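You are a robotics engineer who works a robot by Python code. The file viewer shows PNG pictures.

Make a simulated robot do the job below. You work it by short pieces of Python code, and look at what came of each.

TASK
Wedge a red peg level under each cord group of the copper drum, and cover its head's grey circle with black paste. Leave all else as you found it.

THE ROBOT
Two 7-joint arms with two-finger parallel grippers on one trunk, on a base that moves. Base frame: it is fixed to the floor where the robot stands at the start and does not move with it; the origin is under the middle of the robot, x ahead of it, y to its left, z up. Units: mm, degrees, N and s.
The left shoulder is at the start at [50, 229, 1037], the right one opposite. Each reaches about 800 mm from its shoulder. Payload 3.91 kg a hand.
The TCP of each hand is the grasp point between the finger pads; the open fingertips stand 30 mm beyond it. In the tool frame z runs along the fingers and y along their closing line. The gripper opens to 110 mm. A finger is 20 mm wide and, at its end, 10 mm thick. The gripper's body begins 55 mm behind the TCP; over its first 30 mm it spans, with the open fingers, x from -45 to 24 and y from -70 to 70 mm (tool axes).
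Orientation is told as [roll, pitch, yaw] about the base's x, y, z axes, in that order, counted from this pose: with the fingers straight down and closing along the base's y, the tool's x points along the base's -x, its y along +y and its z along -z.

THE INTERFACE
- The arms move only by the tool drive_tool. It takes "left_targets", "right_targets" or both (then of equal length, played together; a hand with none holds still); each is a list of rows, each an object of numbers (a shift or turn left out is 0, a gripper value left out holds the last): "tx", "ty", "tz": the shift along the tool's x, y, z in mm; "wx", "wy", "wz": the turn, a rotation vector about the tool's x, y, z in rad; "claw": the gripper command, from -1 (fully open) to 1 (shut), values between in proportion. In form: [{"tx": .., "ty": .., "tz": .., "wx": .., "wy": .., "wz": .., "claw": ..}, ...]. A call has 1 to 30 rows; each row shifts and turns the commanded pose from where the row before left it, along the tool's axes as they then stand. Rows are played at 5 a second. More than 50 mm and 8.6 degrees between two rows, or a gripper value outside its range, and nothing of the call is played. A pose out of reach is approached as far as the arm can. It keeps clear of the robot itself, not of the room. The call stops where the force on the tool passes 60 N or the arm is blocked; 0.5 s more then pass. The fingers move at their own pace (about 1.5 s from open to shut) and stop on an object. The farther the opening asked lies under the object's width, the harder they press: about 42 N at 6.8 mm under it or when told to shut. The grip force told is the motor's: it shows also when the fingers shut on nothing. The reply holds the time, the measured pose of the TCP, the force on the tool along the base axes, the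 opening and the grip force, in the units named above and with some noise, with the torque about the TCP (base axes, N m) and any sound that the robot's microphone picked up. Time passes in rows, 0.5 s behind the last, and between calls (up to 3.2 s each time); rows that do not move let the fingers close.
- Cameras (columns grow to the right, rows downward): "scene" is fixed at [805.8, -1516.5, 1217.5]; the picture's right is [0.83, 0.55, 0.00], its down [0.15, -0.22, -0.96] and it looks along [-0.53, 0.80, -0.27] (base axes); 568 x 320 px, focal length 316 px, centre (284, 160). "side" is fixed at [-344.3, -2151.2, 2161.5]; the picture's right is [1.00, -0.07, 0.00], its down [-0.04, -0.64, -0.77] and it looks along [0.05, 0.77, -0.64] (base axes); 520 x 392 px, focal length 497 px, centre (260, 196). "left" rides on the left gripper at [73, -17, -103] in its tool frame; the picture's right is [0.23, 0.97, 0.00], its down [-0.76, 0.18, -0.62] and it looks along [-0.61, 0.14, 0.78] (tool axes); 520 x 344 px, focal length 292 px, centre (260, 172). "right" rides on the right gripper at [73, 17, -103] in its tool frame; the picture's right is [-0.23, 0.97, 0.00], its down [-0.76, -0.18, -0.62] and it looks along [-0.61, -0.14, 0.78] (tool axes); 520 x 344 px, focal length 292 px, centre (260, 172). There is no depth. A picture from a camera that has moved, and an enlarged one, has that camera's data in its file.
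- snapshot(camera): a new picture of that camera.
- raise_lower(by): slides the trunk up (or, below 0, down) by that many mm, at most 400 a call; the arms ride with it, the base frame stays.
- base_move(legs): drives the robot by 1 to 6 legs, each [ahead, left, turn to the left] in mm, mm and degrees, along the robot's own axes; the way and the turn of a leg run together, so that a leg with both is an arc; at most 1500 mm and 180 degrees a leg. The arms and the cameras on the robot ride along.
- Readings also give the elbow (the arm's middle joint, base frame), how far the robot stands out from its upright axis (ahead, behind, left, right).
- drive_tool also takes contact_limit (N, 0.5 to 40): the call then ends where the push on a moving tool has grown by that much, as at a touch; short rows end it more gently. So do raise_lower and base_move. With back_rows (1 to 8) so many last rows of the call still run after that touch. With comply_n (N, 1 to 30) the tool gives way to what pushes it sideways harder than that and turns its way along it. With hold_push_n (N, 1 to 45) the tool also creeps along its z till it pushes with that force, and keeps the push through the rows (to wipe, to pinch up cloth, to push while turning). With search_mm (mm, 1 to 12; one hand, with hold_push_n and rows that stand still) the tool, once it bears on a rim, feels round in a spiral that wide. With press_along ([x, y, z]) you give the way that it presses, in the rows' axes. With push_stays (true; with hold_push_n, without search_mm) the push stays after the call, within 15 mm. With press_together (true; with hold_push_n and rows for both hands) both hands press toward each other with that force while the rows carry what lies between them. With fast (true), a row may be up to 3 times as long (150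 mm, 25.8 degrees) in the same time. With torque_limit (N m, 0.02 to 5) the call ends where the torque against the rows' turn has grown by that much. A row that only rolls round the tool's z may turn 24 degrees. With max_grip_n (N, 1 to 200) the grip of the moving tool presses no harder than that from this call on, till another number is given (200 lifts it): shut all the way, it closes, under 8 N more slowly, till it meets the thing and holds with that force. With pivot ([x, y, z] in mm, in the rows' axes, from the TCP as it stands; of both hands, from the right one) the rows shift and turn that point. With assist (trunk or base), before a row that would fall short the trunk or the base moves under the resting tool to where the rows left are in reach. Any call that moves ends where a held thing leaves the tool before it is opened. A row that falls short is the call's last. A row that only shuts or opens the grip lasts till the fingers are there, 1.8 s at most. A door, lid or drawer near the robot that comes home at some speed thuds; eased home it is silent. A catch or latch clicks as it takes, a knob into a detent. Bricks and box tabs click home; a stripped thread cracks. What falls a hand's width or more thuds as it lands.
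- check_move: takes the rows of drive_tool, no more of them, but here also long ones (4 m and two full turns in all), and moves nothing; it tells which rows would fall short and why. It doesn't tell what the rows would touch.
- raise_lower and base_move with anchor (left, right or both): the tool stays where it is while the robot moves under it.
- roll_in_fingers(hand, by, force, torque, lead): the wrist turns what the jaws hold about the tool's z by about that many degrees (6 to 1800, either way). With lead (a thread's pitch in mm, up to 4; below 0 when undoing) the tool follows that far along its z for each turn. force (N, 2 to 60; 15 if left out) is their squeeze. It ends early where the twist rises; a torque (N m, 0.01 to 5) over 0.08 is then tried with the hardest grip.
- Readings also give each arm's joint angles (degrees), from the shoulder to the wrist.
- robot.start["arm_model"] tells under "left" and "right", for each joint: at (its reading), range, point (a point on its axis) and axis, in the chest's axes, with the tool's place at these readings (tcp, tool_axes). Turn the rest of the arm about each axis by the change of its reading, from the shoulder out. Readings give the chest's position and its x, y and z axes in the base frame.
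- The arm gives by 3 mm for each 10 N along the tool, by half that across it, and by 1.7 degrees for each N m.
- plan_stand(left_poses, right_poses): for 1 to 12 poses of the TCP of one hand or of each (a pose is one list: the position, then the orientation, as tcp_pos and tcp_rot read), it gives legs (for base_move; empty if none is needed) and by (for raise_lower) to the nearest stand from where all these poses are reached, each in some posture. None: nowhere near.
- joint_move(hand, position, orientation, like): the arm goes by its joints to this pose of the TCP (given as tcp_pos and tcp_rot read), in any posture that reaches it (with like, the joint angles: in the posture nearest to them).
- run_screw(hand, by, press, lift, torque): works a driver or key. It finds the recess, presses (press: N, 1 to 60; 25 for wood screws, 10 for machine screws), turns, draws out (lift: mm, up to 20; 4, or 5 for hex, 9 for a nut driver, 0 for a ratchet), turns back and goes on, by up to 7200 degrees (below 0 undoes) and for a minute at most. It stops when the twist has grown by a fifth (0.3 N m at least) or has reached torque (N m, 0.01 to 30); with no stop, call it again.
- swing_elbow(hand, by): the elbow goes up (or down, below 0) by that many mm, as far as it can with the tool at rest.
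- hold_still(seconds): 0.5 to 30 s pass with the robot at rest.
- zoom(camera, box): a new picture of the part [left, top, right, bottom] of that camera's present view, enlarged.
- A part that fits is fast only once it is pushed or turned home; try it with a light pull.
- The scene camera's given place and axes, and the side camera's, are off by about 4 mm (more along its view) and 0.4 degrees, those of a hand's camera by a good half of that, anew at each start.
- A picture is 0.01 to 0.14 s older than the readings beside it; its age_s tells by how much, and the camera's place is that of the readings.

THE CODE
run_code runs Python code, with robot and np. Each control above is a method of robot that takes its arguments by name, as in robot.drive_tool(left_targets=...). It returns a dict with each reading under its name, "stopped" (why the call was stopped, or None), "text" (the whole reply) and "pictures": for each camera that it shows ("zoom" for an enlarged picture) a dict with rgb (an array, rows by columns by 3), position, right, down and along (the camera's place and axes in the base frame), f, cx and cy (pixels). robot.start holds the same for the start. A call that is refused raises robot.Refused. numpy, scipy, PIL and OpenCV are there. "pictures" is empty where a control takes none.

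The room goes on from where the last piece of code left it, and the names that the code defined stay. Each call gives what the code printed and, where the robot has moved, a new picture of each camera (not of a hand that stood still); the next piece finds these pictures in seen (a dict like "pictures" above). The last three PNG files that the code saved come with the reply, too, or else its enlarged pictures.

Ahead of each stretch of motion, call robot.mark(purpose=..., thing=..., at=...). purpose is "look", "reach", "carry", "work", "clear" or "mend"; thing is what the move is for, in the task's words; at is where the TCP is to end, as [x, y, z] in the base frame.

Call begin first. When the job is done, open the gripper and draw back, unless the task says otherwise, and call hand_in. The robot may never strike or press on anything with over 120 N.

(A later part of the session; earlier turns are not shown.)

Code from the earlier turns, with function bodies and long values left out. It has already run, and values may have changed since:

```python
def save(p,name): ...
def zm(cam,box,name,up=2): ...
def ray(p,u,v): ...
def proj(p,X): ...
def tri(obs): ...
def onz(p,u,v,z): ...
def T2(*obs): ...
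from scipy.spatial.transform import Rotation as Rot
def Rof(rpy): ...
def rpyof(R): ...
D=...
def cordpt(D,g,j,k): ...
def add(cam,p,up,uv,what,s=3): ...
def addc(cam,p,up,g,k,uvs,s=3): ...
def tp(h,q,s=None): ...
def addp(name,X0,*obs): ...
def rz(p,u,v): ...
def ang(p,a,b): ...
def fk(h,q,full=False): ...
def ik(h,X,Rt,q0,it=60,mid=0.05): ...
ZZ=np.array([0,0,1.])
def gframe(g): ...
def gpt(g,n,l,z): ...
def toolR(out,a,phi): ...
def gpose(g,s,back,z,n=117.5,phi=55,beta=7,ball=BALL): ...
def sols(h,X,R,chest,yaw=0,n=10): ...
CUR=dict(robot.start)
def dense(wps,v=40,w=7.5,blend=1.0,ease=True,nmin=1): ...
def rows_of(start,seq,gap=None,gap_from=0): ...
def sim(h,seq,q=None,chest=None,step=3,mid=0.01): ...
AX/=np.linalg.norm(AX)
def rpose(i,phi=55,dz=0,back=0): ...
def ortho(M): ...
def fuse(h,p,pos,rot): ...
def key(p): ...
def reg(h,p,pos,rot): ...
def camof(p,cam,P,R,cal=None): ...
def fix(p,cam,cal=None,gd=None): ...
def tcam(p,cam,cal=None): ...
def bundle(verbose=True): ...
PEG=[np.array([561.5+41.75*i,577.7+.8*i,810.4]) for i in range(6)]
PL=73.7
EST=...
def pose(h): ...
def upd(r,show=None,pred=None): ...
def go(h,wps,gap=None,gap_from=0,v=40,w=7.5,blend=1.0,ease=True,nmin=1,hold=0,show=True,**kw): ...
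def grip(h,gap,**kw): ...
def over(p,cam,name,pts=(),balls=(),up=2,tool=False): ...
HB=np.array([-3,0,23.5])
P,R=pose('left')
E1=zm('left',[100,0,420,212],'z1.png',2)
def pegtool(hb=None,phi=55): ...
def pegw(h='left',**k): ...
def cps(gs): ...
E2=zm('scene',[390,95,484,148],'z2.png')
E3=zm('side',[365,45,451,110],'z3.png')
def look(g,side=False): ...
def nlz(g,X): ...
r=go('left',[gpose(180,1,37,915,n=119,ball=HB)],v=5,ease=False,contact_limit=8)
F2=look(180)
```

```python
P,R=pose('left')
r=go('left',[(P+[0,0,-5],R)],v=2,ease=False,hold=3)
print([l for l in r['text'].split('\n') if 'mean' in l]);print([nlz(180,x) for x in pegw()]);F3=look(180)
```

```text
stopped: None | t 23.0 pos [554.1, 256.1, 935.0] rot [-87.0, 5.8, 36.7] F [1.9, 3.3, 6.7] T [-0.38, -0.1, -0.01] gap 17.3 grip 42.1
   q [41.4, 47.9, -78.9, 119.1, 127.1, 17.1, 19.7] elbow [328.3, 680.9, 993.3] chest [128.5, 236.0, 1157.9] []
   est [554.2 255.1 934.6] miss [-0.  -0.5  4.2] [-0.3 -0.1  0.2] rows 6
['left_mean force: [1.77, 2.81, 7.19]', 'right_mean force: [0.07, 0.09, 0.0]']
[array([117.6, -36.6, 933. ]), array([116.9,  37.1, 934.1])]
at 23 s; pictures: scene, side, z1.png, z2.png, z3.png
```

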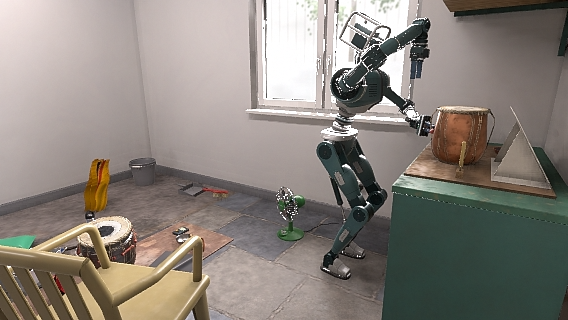

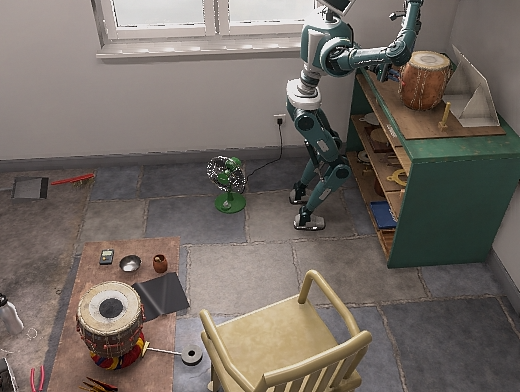

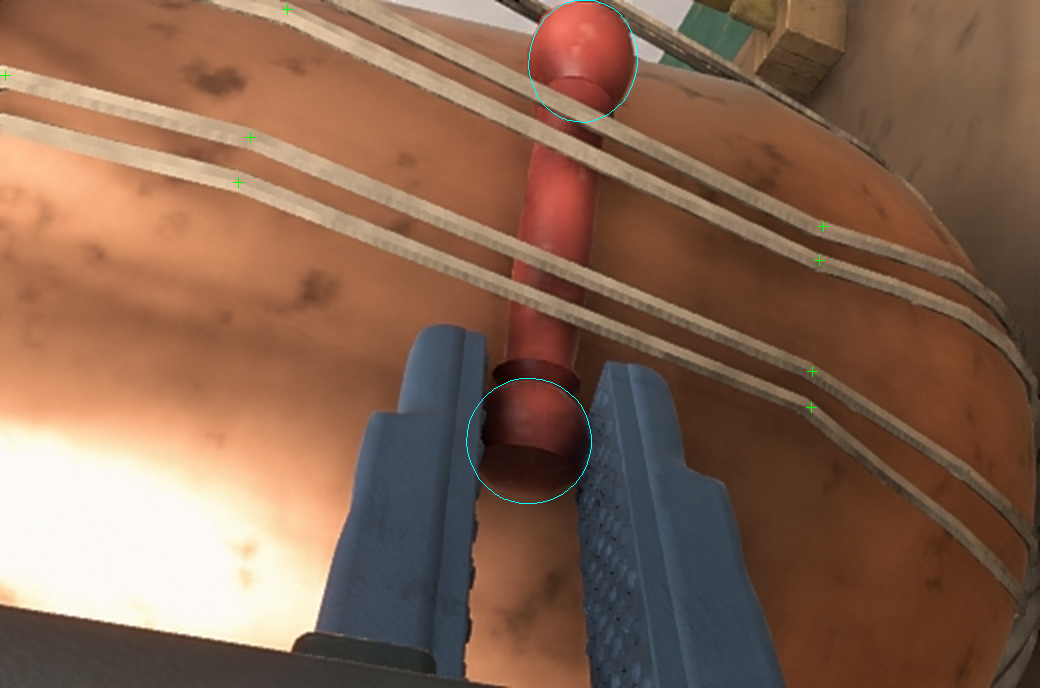

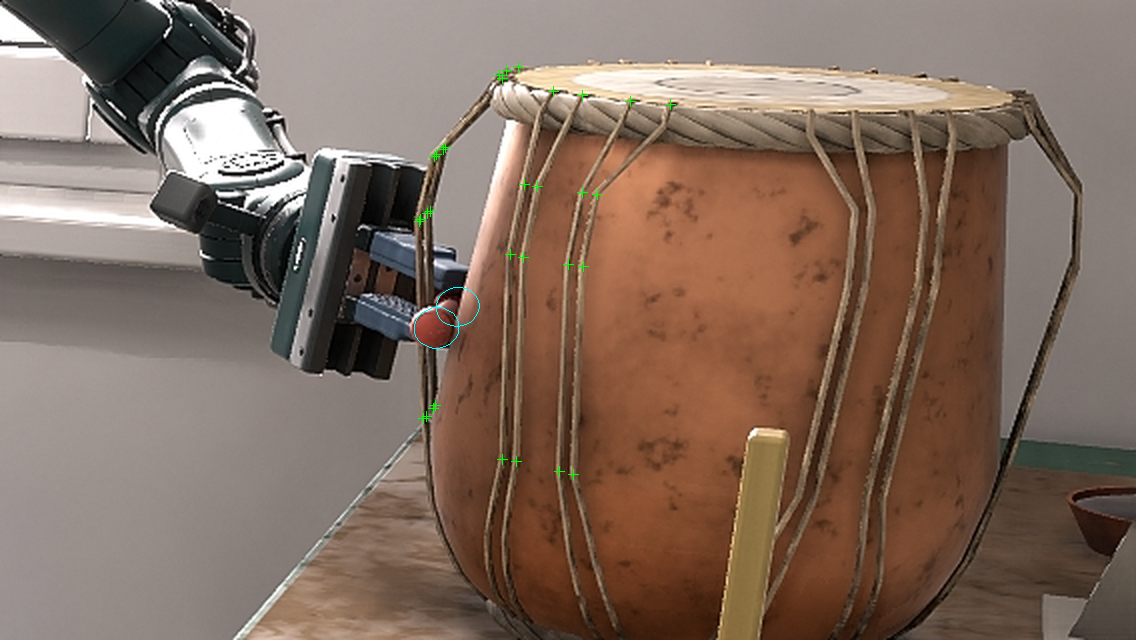

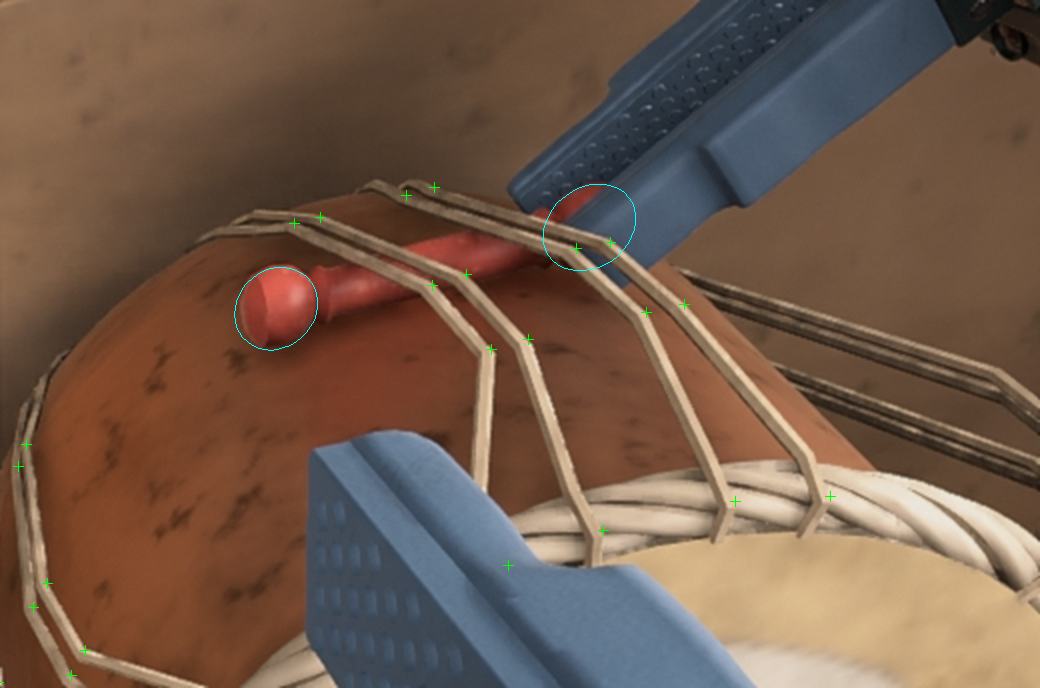

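```python
def press(g,s,dz,tilt=0,dn=0,dl=0,h='left',hold=3,v=3,**kw):
    P,R=pose(h);rr,tt=gframe(g);c=np.mean(pegw(h),0)
    Q=Rot.from_rotvec(np.cross(ZZ,s*tt)*np.radians(tilt)).as_matrix()  # positive: free end down
    r=go(h,[(c+Q@(P-c)+dz*ZZ+dn*rr+dl*tt,Q@R)],v=v,ease=False,hold=hold,**kw)
    print([l for l in r['text'].split('\n') if h+'_mean' in l],[nlz(g,x) for x in pegw(h)]);return r
r=press(180,1,-8,1.0);F4=look(180)
```

```text
stopped: None | t 24.3 pos [553.1, 255.5, 932.9] rot [-87.3, 5.2, 36.5] F [1.8, 1.8, 17.1] T [-0.79, -0.25, 0.04] gap 17.3 grip 42.0
   q [40.4, 47.6, -78.0, 118.6, 125.5, 16.4, 20.2] elbow [328.2, 682.8, 990.7] chest [128.5, 235.6, 1157.5] []
   est [553.5 254.9 932.6] miss [-0.7 -0.2  5.1] [-0.9 -0.7 -0.2] rows 6
['left_mean force: [1.22, 2.54, 16.71]'] [array([118.3, -36.3, 931.2]), array([117.9,  37.4, 932.2])]
at 24 s; pictures: scene, side, z1.png, z2.png, z3.png
```

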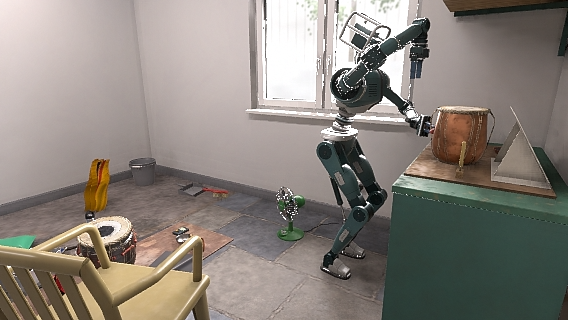

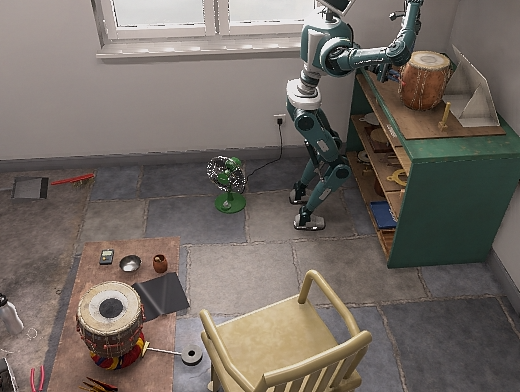

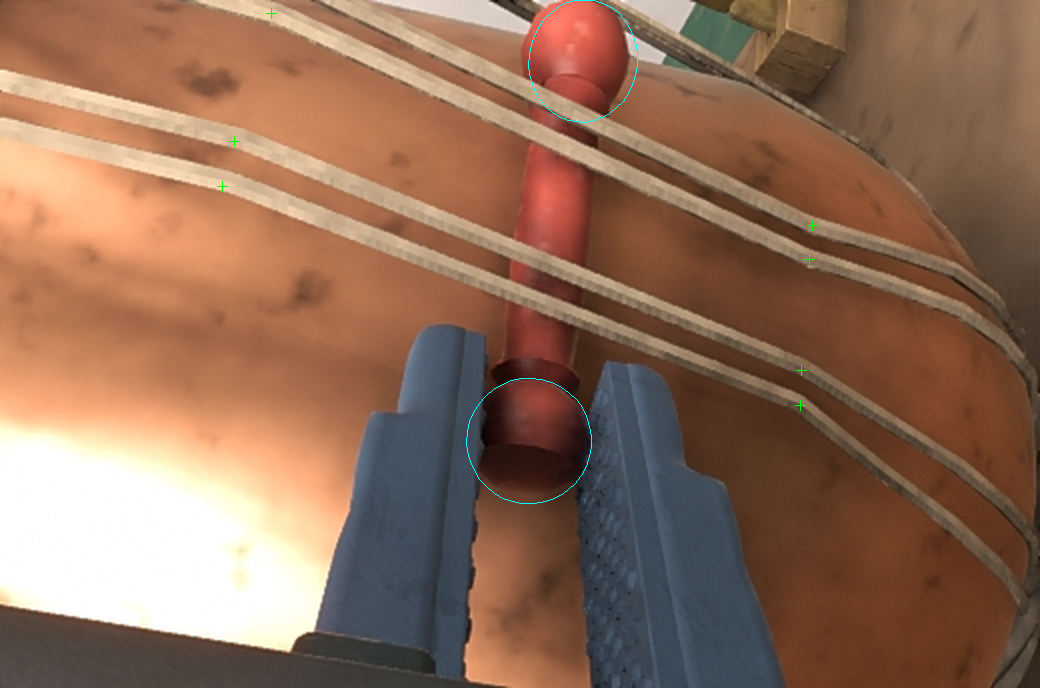

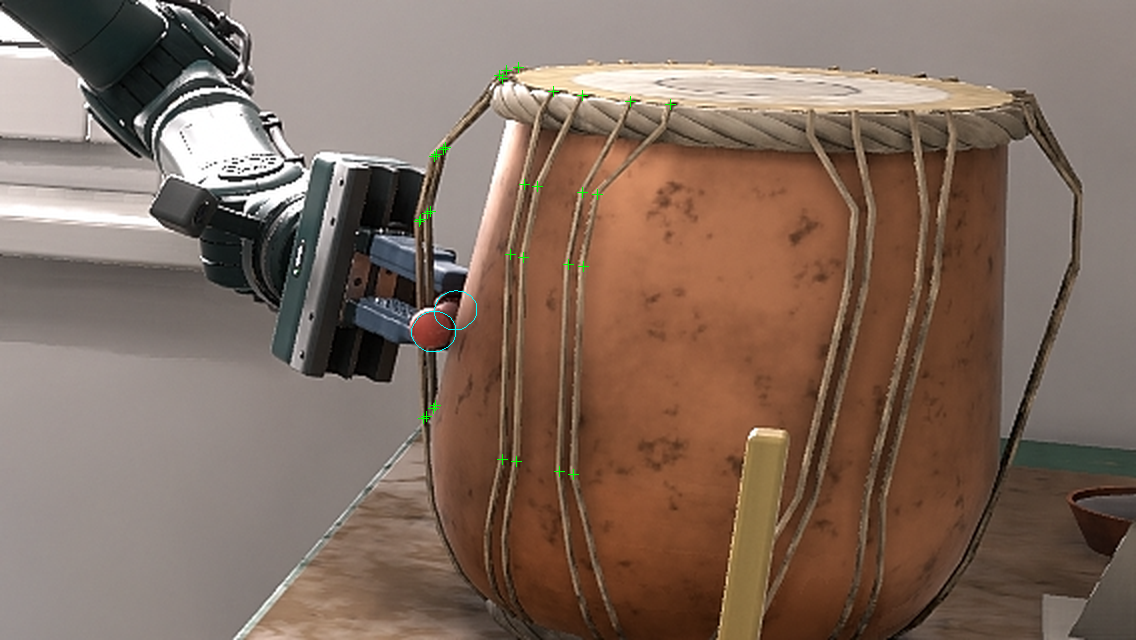

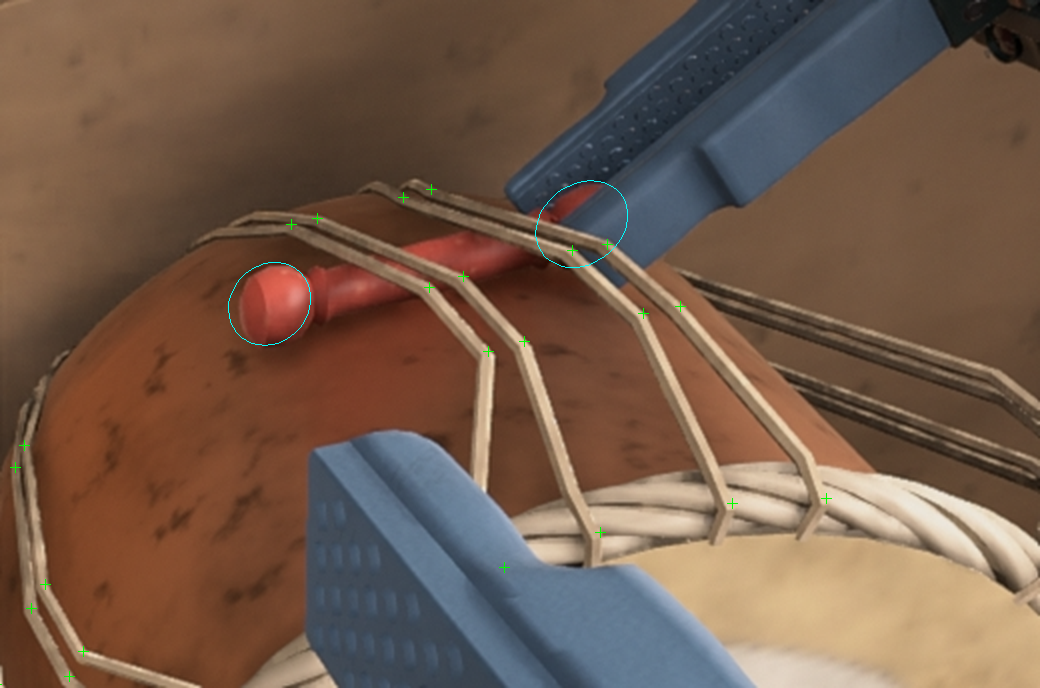

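```python
r=press(180,1,12,-1.0,v=4);F5=look(180)
```

```text
stopped: None | t 25.6 pos [553.4, 253.6, 934.5] rot [-86.2, 5.8, 36.7] F [2.9, 2.1, 0.4] T [-0.02, -0.03, -0.03] gap 17.3 grip 41.5
   q [43.2, 48.1, -80.7, 119.5, 129.5, 17.8, 18.4] elbow [331.0, 683.1, 999.0] chest [129.3, 236.7, 1158.1] []
   est [553.7 253.8 933.9] miss [ 0.2 -1.2 -9.8] [1.5 1.2 0.1] rows 6
['left_mean force: [2.54, 1.72, 0.96]'] [array([118.2, -35.2, 932. ]), array([117.6,  38.5, 932.3])]
at 26 s; pictures: scene, side, z1.png, z2.png, z3.png
```

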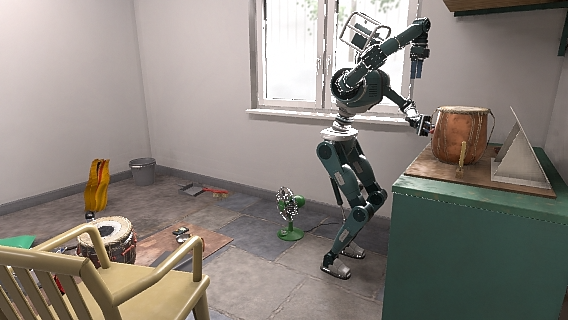

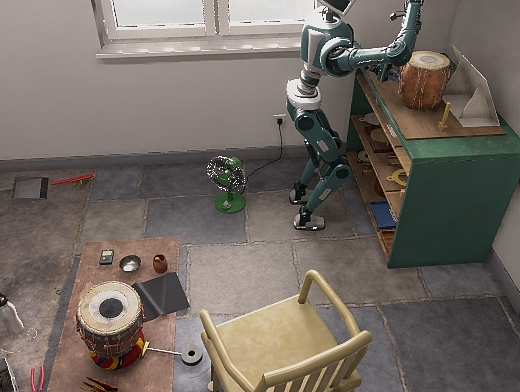

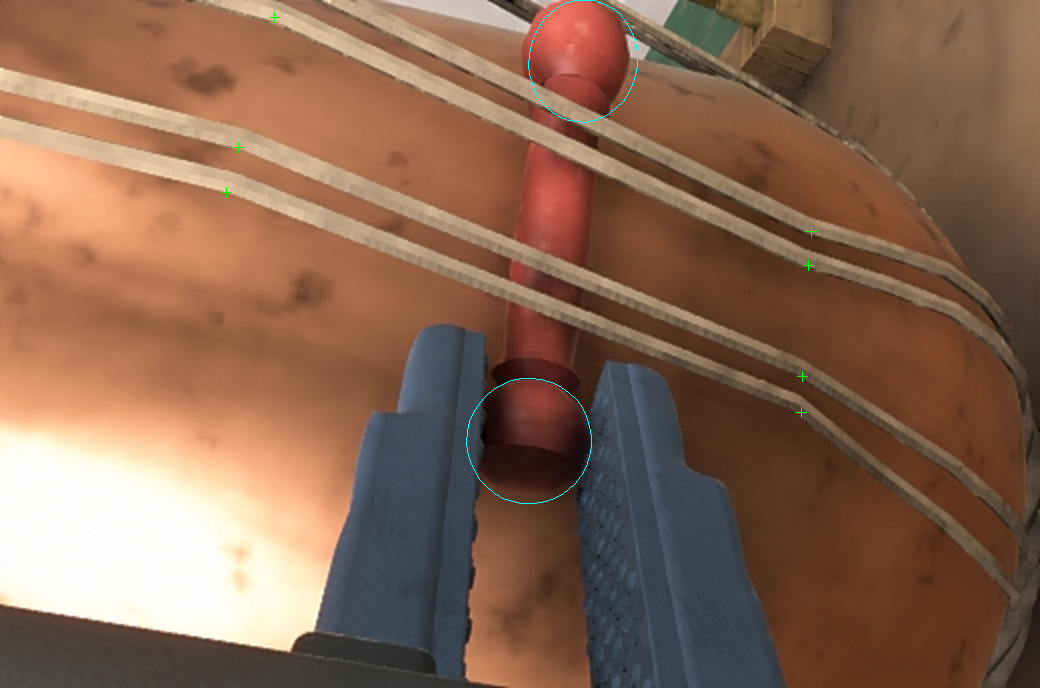

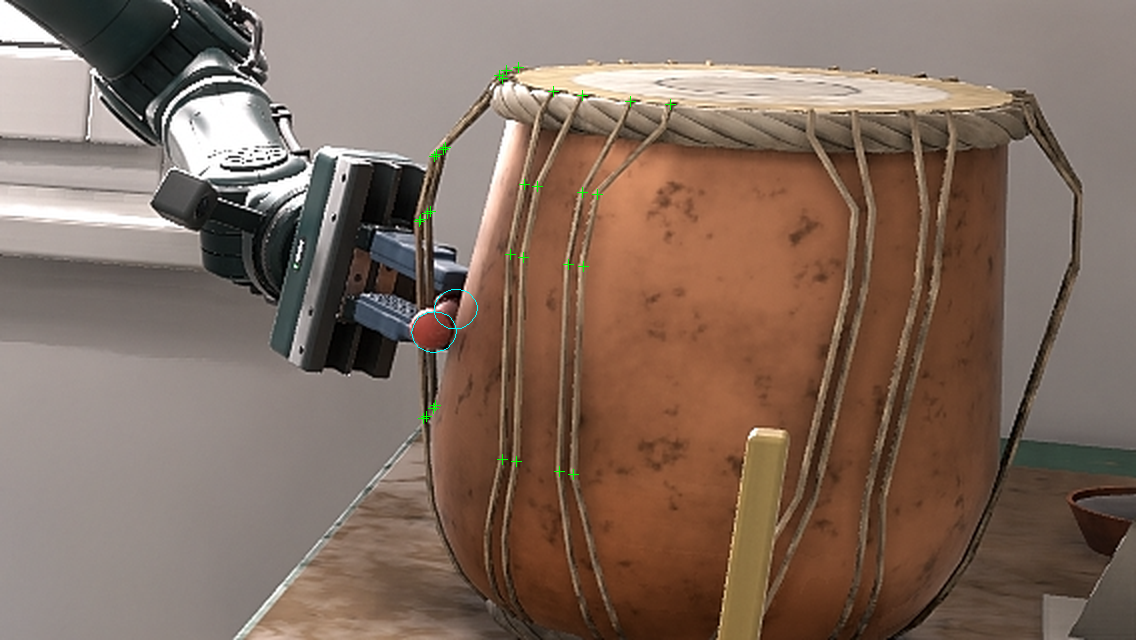

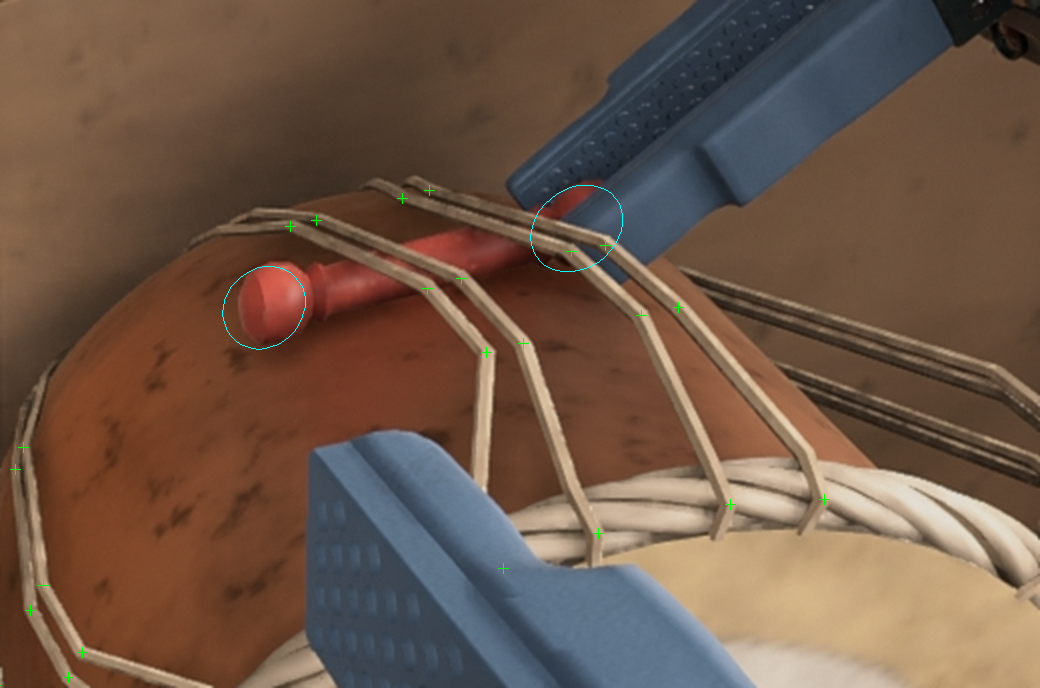

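```python
r=press(180,1,3.5,0,dn=-1.2,dl=-1,v=4);F6=look(180)
import cv2
def shift(a,b,box):
    x0,y0,x1,y1=box
    A=cv2.cvtColor(np.asarray(a['rgb']).astype(np.uint8),cv2.COLOR_RGB2GRAY)[y0:y1,x0:x1].astype(np.float32);B=cv2.cvtColor(np.asarray(b['rgb']).astype(np.uint8),cv2.COLOR_RGB2GRAY)[y0:y1,x0:x1].astype(np.float32)
    return np.round(cv2.phaseCorrelate(A,B,cv2.createHanningWindow(A.shape[::-1],cv2.CV_32F))[0],2)
print([shift(F2[0],x[0],(120,110,200,175)) for x in (F3,F4,F5,F6)])
```

```text
stopped: None | t 26.5 pos [553.8, 255.6, 935.6] rot [-85.7, 5.8, 36.6] F [2.1, -2.7, -3.0] T [0.16, 0.07, -0.01] gap 17.3 grip 41.7
   q [44.4, 48.5, -81.6, 119.8, 131.0, 18.0, 17.7] elbow [336.2, 683.1, 1001.1] chest [129.5, 236.2, 1158.2] []
   est [554.3 255.1 935.9] miss [-0.6  0.3 -1.4] [ 0.4  0.3 -0.1] rows 4
['left_mean force: [1.69, -2.57, -3.44]'] [array([117.6, -36.5, 933.8]), array([117.2,  37.2, 933.6])]
[array([-0.54, -0.19]), array([-4.53,  0.08]), array([-4.46,  0.13]), array([-2.56,  0.49])]
at 27 s; pictures: scene, side, z1.png, z2.png, z3.png
```

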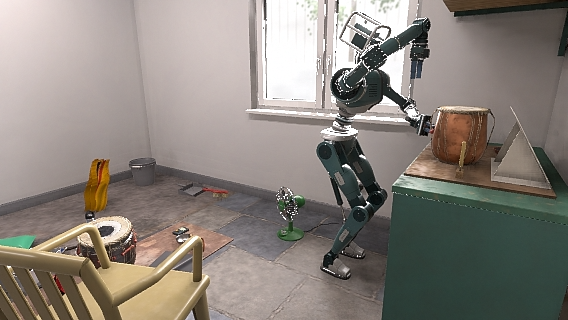

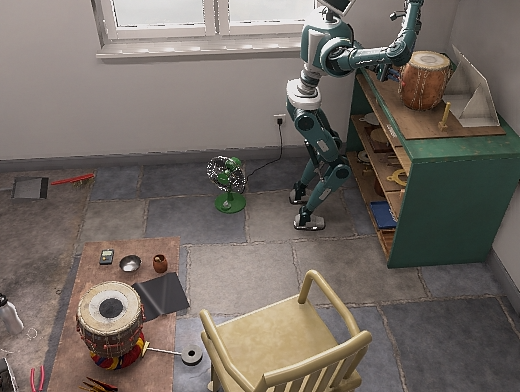

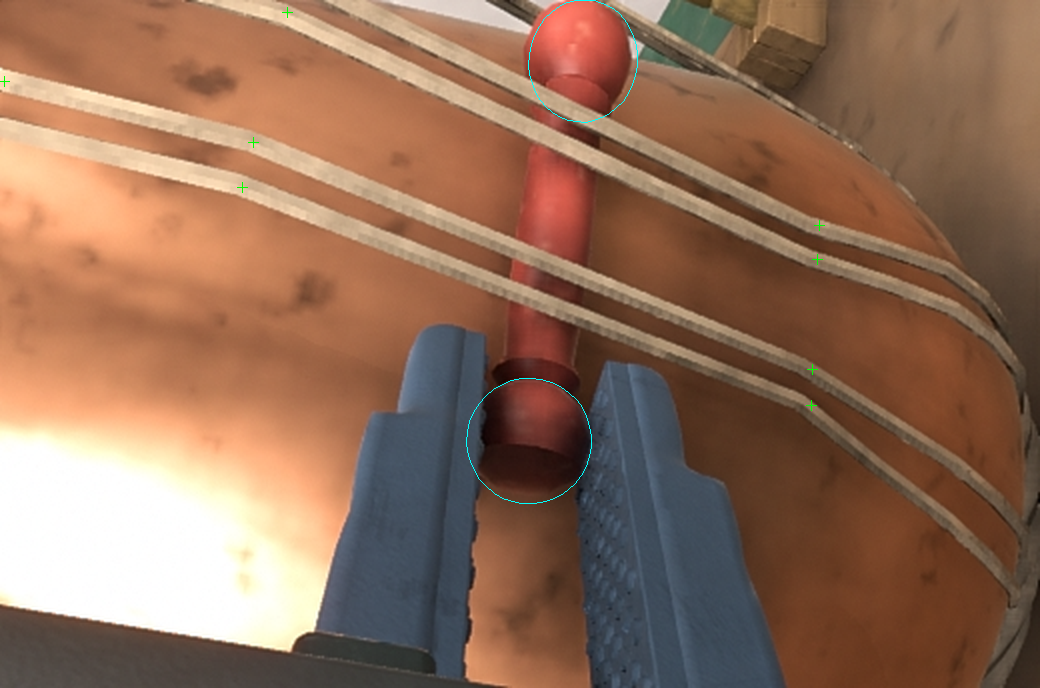

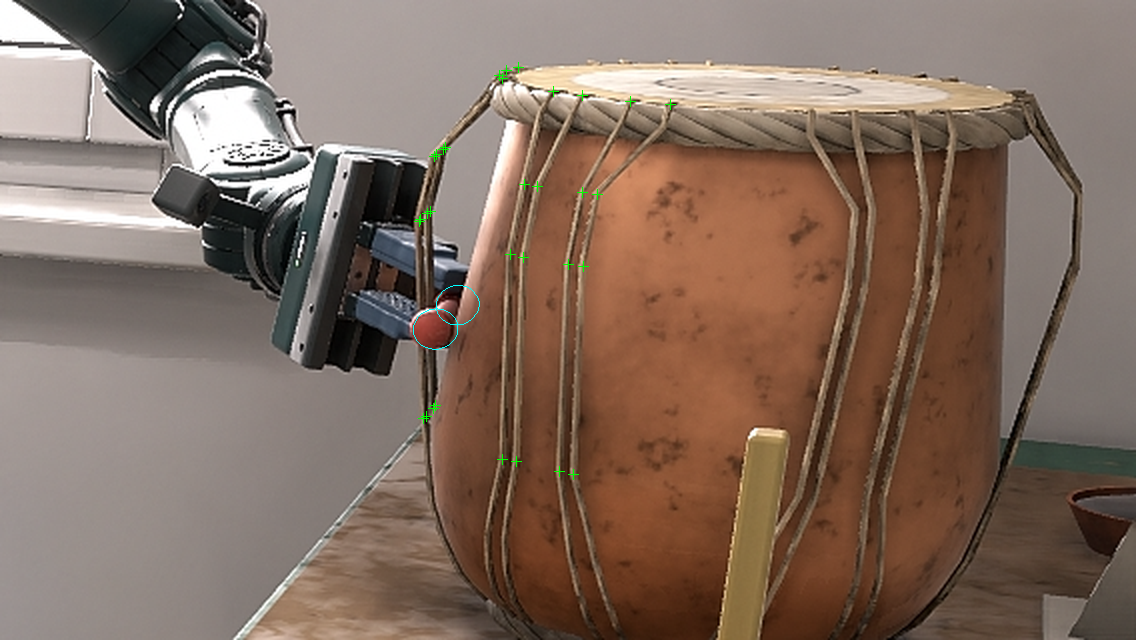

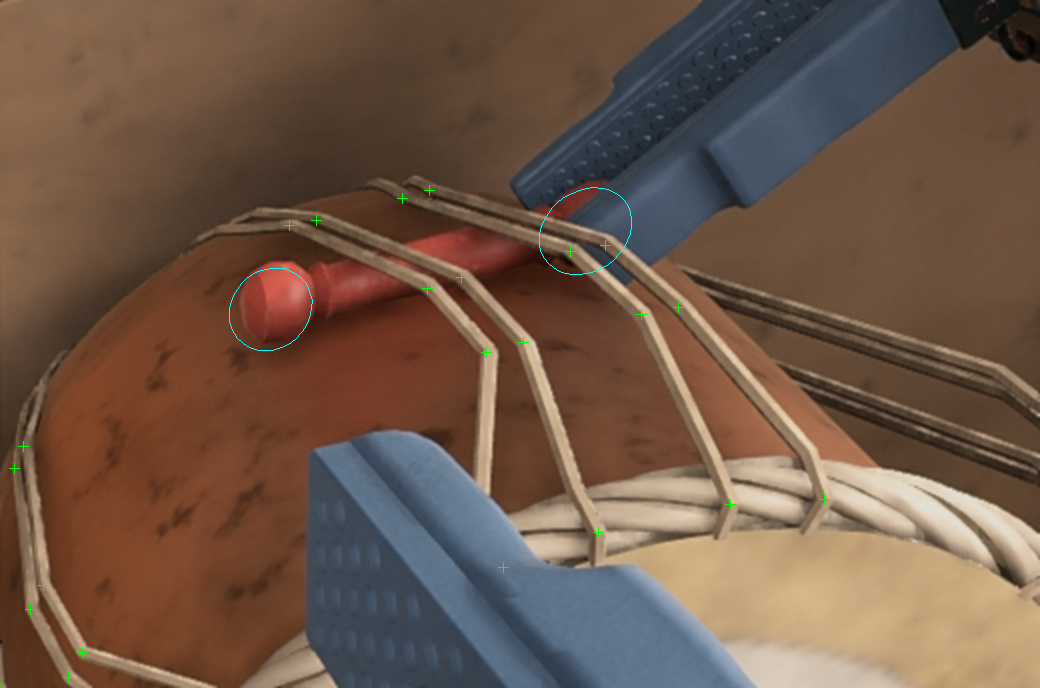

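```python
def release(h,gap=32):
    r=robot.drive_tool(**{h+'_targets':[{'claw':1-gap/55}]})
    o='left' if h=='right' else 'right'
    return upd(r,h,{o:(EST[o][0],.1)})
P,R=pose('left')
robot.mark(purpose='clear',thing='red peg',at=(P-40*R[:,2]).round().tolist())
r=release('left')
F7=zm('left',[100,0,420,212],'z2.png',2)
BALL=np.array([-3,0,24.])
P,R=pose('left')
robot.mark(purpose='reach',thing='red peg',at=rpose(1)[0].round().tolist())
r=go('left',[(P-45*R[:,2],R),rpose(1,dz=85,back=-5),rpose(1,dz=25,back=3)],v=38,w=7.2,blend=.8)
def pregrasp(i):
    c=zm('left',[130,0,390,172],'z1.png',2);over(c,'left','z1.png',balls=[PEG[i],PEG[i]+PL*AX]);return c
G1=pregrasp(1);G2=zm('right',[320,0,520,132],'z3.png')
```

```text
stopped: None | t 27.5 pos [553.6, 255.4, 935.7] rot [-85.6, 5.8, 36.6] F [-0.4, -0.6, -0.1] T [0.02, 0.0, -0.01] gap 32.3 grip 0.1
   q [44.5, 48.4, -81.7, 119.8, 131.2, 18.1, 17.7] elbow [335.0, 685.0, 1000.8] chest [129.1, 236.5, 1158.2] []
stopped: None | t 31.1 pos [605.8, 599.2, 850.0] rot [-0.8, 55.4, 90.2] F [-0.4, 0.5, -0.6] T [0.01, -0.05, 0.01] gap 32.3 grip 0.0
   q [61.3, 60.4, -83.8, 58.6, 145.2, -77.8, 69.4] elbow [326.2, 725.8, 1076.2] chest [129.2, 236.5, 1158.2] []
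   est [606.  599.4 850.6] miss [ 3.1 -0.  -1. ] [-0.4 -0.5 -0.3] rows 16
at 31 s; pictures: scene, left, side, z2.png, z1.png, z3.png
```

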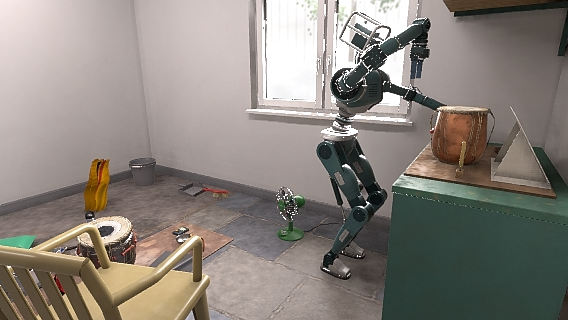

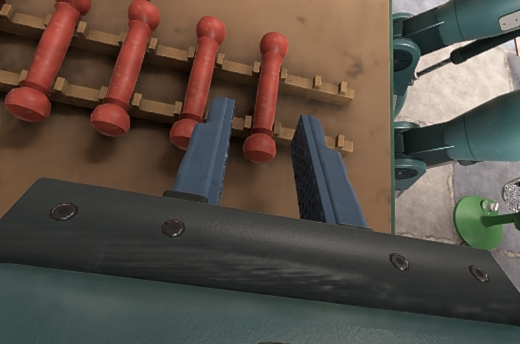

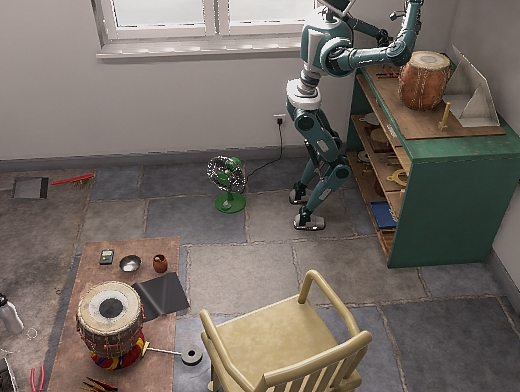

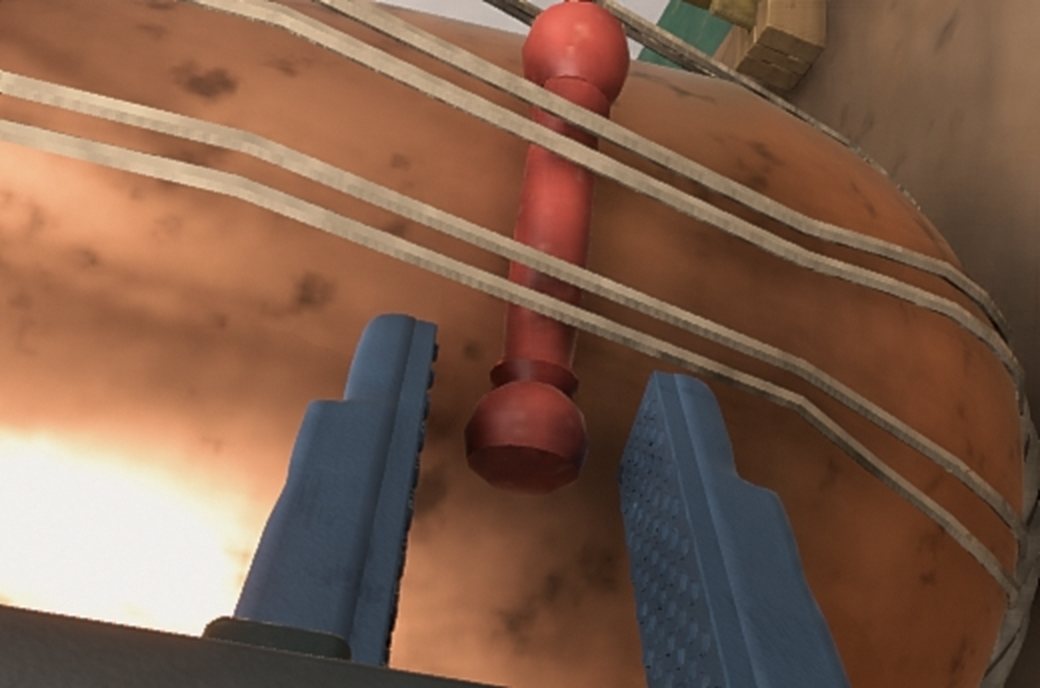

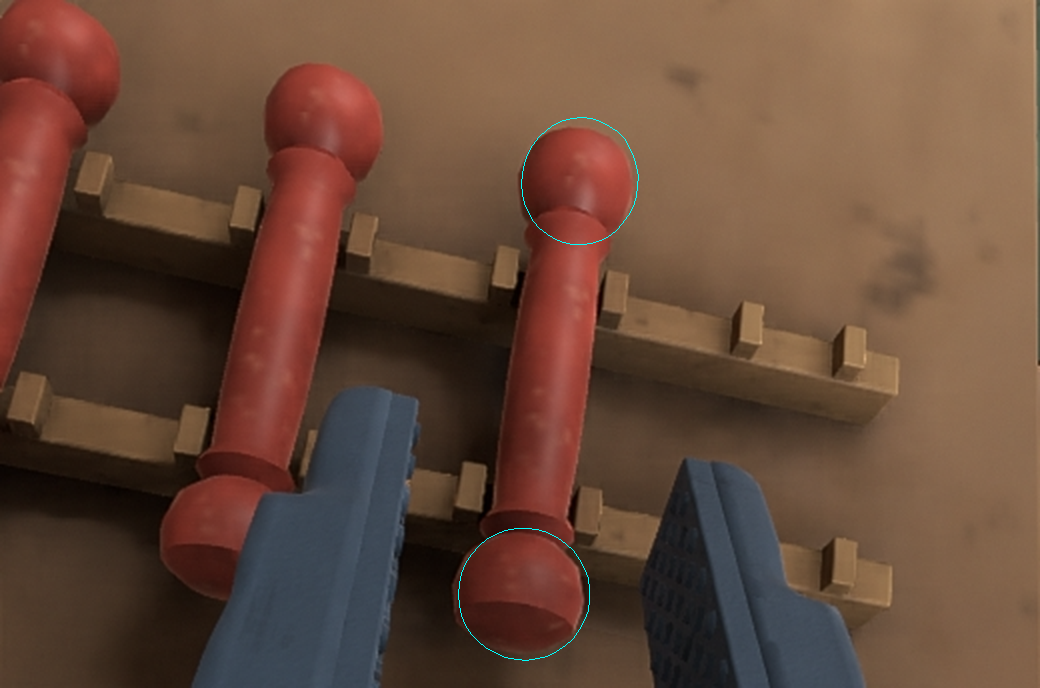

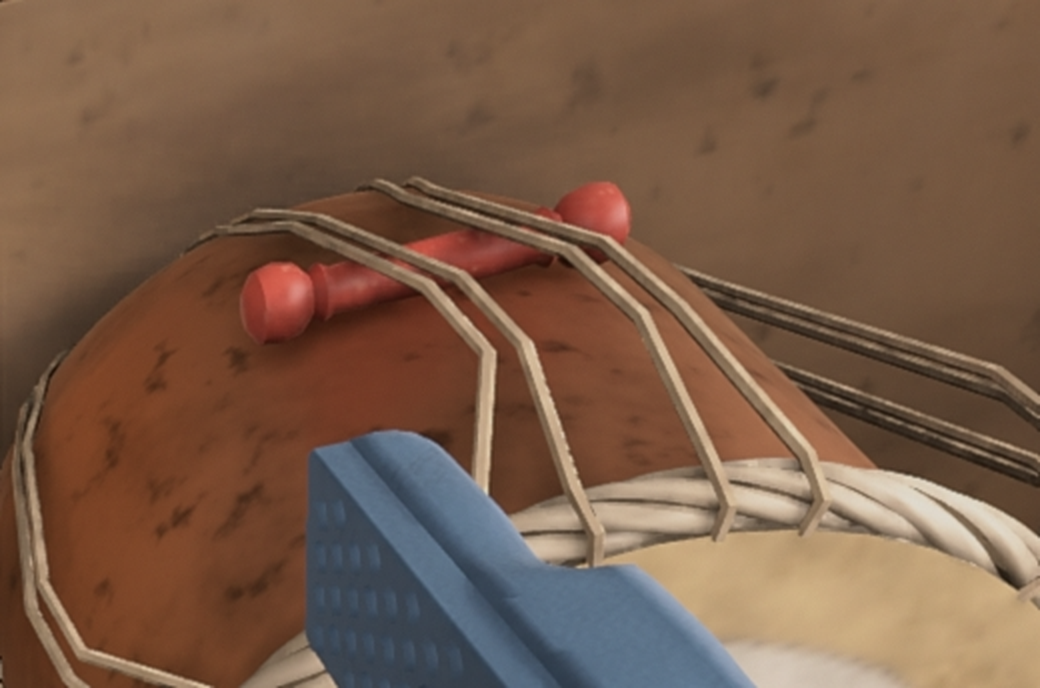

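```python
for i in range(1,6): PEG[i]=PEG[i]+[.5,0,0]
r=go('left',[rpose(1)],v=14,nmin=4)
G3=pregrasp(1)
P,R=pose('left');hb=R.T@(PEG[1]-P);print('knob in tool',hb)
if abs(hb[1])<2.5 and 20<hb[2]<26.5 and -6<hb[0]<1:
    r=grip('left',0);G4=zm('left',[130,0,390,172],'z2.png',2);over(G4,'left','z2.png',balls=pegtool(),tool=True)
def kpose(K,psi,beta=7,phi=55,ball=None,side=1):
    a=np.array([np.cos(np.radians(psi)),np.sin(np.radians(psi)),0]);o=side*np.cross(a,ZZ);b=np.radians(beta)
    R=toolR(np.cos(b)*o+np.sin(b)*ZZ,a,phi);return np.array(K,float)-R@(HB if ball is None else ball),R
for ch in [(50,110,1158),(70,60,1158)]:
    d=np.array(ch)-CUR['chest position'];d[2]=0
    mid=kpose(np.array([500,340,997])-d,-80,beta=12)
    s1=dense([pose('left'),(P+[0,0,55],R),mid]);print('==',ch);q=sim('left',s1,step=5)
    s2=dense([(mid[0]+d,mid[1]),kpose([485,205,997],-45),gpose(-120,1,120,997,ball=HB),gpose(-120,1,37,997,ball=HB),gpose(-120,1,37,920,ball=HB)]);sim('left',s2,q=q,chest=ch,step=2)
```

```text
stopped: None | t 32.2 pos [603.3, 597.9, 829.8] rot [0.8, 54.9, 92.2] F [1.1, 0.2, -1.0] T [0.06, 0.02, 0.02] gap 32.3 grip 0.2
   q [59.1, 58.9, -83.8, 56.9, 145.0, -76.7, 68.4] elbow [331.6, 719.4, 1071.6] chest [129.1, 236.5, 1158.2] []
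   est [602.8 597.1 828.1] miss [-0.6  0.7  1.4] [0.1 0.5 0.3] rows 4
knob in tool [-3.72 -0.66 25.39]
stopped: None | t 33.0 pos [602.8, 597.4, 829.7] rot [1.0, 54.8, 92.3] F [0.7, 0.1, 0.0] T [-0.02, -0.01, 0.01] gap 17.3 grip 41.4
   q [59.1, 59.0, -83.8, 57.2, 145.0, -76.5, 68.5] elbow [330.8, 723.9, 1067.5] chest [129.1, 236.5, 1158.2] []
== (50, 110, 1158)
0 [602. 596. 848.] [ 58.  61. -79.  61. 142. -77.  72.] err 0.0 marg 22 elbow [ 321.  728. 1073.] wrist [597. 751. 957.]
5 [587. 554. 926.] [ 41.  78. -57.  96. 139. -49.  65.] err 0.0 marg 25 elbow [ 240.  765. 1104.] wrist [ 523.  703. 1026.]
10 [569. 503. 978.] [ -2.  84. -20. 118. 164. -17.  16.] err 2.8 marg 0 elbow [ 195.  774. 1121.] wrist [ 449.  641. 1030.]
13 [ 561.  481. 1000.] [-17.  70.   0. 124. 141. -14.  21.] err 0.0 marg 20 elbow [ 165.  757. 1052.] wrist [ 429.  616. 1023.]
0 [ 479.  337. 1000.] [-15.  73.  -6. 129. 134.  -3.  28.] err 0.0 marg 15 elbow [  94.  634. 1061.] wrist [ 338.  462. 1022.]
2 [ 471.  279. 1000.] [ 20.  70. -51. 140. 150.  36.   6.] err 0.0 marg 4 elbow [ 153.  625. 1048.] wrist [ 304.  366. 1019.]
4 [468. 222. 999.] [ 23.  45. -60. 140. 146.  65. -13.] err 0.0 marg 4 elbow [200. 548. 951.] wrist [ 284.  266. 1014.]
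6 [492. 172. 999.] [ 23.  22. -61. 129. 135.  78. -23.] err 0.0 marg 15 elbow [223. 437. 890.] wrist [ 303.  175. 1012.]
8 [541. 134. 995.] [ 24.   7. -56. 113. 130.  76. -25.] err 0.0 marg 30 elbow [237. 362. 880.] wrist [ 352.  116. 1009.]
10 [573. 115. 959.] [ 23.   3. -53. 101. 125.  69. -20.] err 0.0 marg 26 elbow [232. 337. 877.] wrist [385.  96. 972.]
12 [577. 113. 922.] [ 20.   2. -52.  96. 120.  64. -15.] err 0.0 marg 25 elbow [216. 331. 870.] wrist [388.  94. 935.]
== (70, 60, 1158)
0 [602. 596. 848.] [ 58.  61. -79.  61. 142. -77.  72.] err 0.0 marg 22 elbow [ 320.  728. 1073.] wrist [597. 752. 957.]
5 [580. 573. 926.] [ 40.  80. -57.  94. 142. -51.  61.] err 0.0 marg 22 elbow [ 231.  768. 1111.] wrist [ 516.  721. 1026.]
9 [558. 549. 968.] [ 37.  92. -63. 112. 164. -28.  13.] err 76.9 marg 0 elbow [ 189.  776. 1158.] wrist [ 448.  691. 1032.]
10 [552. 543. 978.] [ 68.  94. -95. 115. 164. -26.  -2.] err 132.8 marg 0 elbow [ 177.  776. 1156.] wrist [ 435.  687. 1030.]
11 [547. 538. 989.] [ 123.   99. -146.  118.  164.  -24.   -1.] err 74.7 marg 0 elbow [ 153.  773. 1123.] wrist [ 421.  676. 1027.]
12 [543. 533. 997.] [ 133.  106. -147.  121.  164.  -23.    1.] err 77.3 marg 0 elbow [ 135.  767. 1096.] wrist [ 418.  675. 1053.]
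13 [ 541.  531. 1000.] [ 134.  107. -147.  122.  164.  -22.   -2.] err 84.6 marg 0 elbow [ 130.  765. 1089.] wrist [ 414.  674. 1054.]
0 [ 479.  337. 1000.] [ 134.  109. -147.  128.  164.  -13.   -3.] err 104.6 marg 0 elbow [  66.  586. 1083.] wrist [ 344.  472. 1060.]
1 [ 475.  308. 1000.] [ 137.  111. -147.  137.  149.    3.    9.] err 179.3 marg 0 elbow [  62.  582. 1072.] wrist [ 323.  433. 1082.]
2 [ 471.  279. 1000.] [ 106.   84. -145.  141.  125.   39.   41.] err 0.0 marg 2 elbow [ 166.  596. 1154.] wrist [ 304.  366. 1019.]
3 [468. 250. 999.] [  93.   71. -136.  144.  135.   61.   32.] err 7.7 marg 0 elbow [ 232.  579. 1150.] wrist [ 293.  317. 1015.]
4 [468. 222. 999.] [  82.   59. -125.  144.  143.   80.   24.] err 17.0 marg 0 elbow [ 290.  547. 1122.] wrist [ 290.  268. 1010.]
6 [492. 172. 999.] [  64.   39. -102.  137.  150.  100.   11.] err 0.0 marg 7 elbow [ 345.  470. 1044.] wrist [ 303.  175. 1012.]
8 [541. 134. 995.] [ 53.  28. -86. 123. 149.  98.   0.] err 0.0 marg 15 elbow [348. 416. 989.] wrist [ 352.  116. 1009.]
10 [573. 115. 959.] [ 43.  22. -77. 111. 141.  87.  -2.] err 0.0 marg 23 elbow [324. 389. 946.] wrist [385.  96. 972.]
12 [577. 113. 922.] [ 33.  20. -71. 106. 134.  80.  -2.] err 0.0 marg 30 elbow [290. 377. 913.] wrist [388.  94. 935.]
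at 33 s; pictures: scene, left, side, z1.png, z2.png
```

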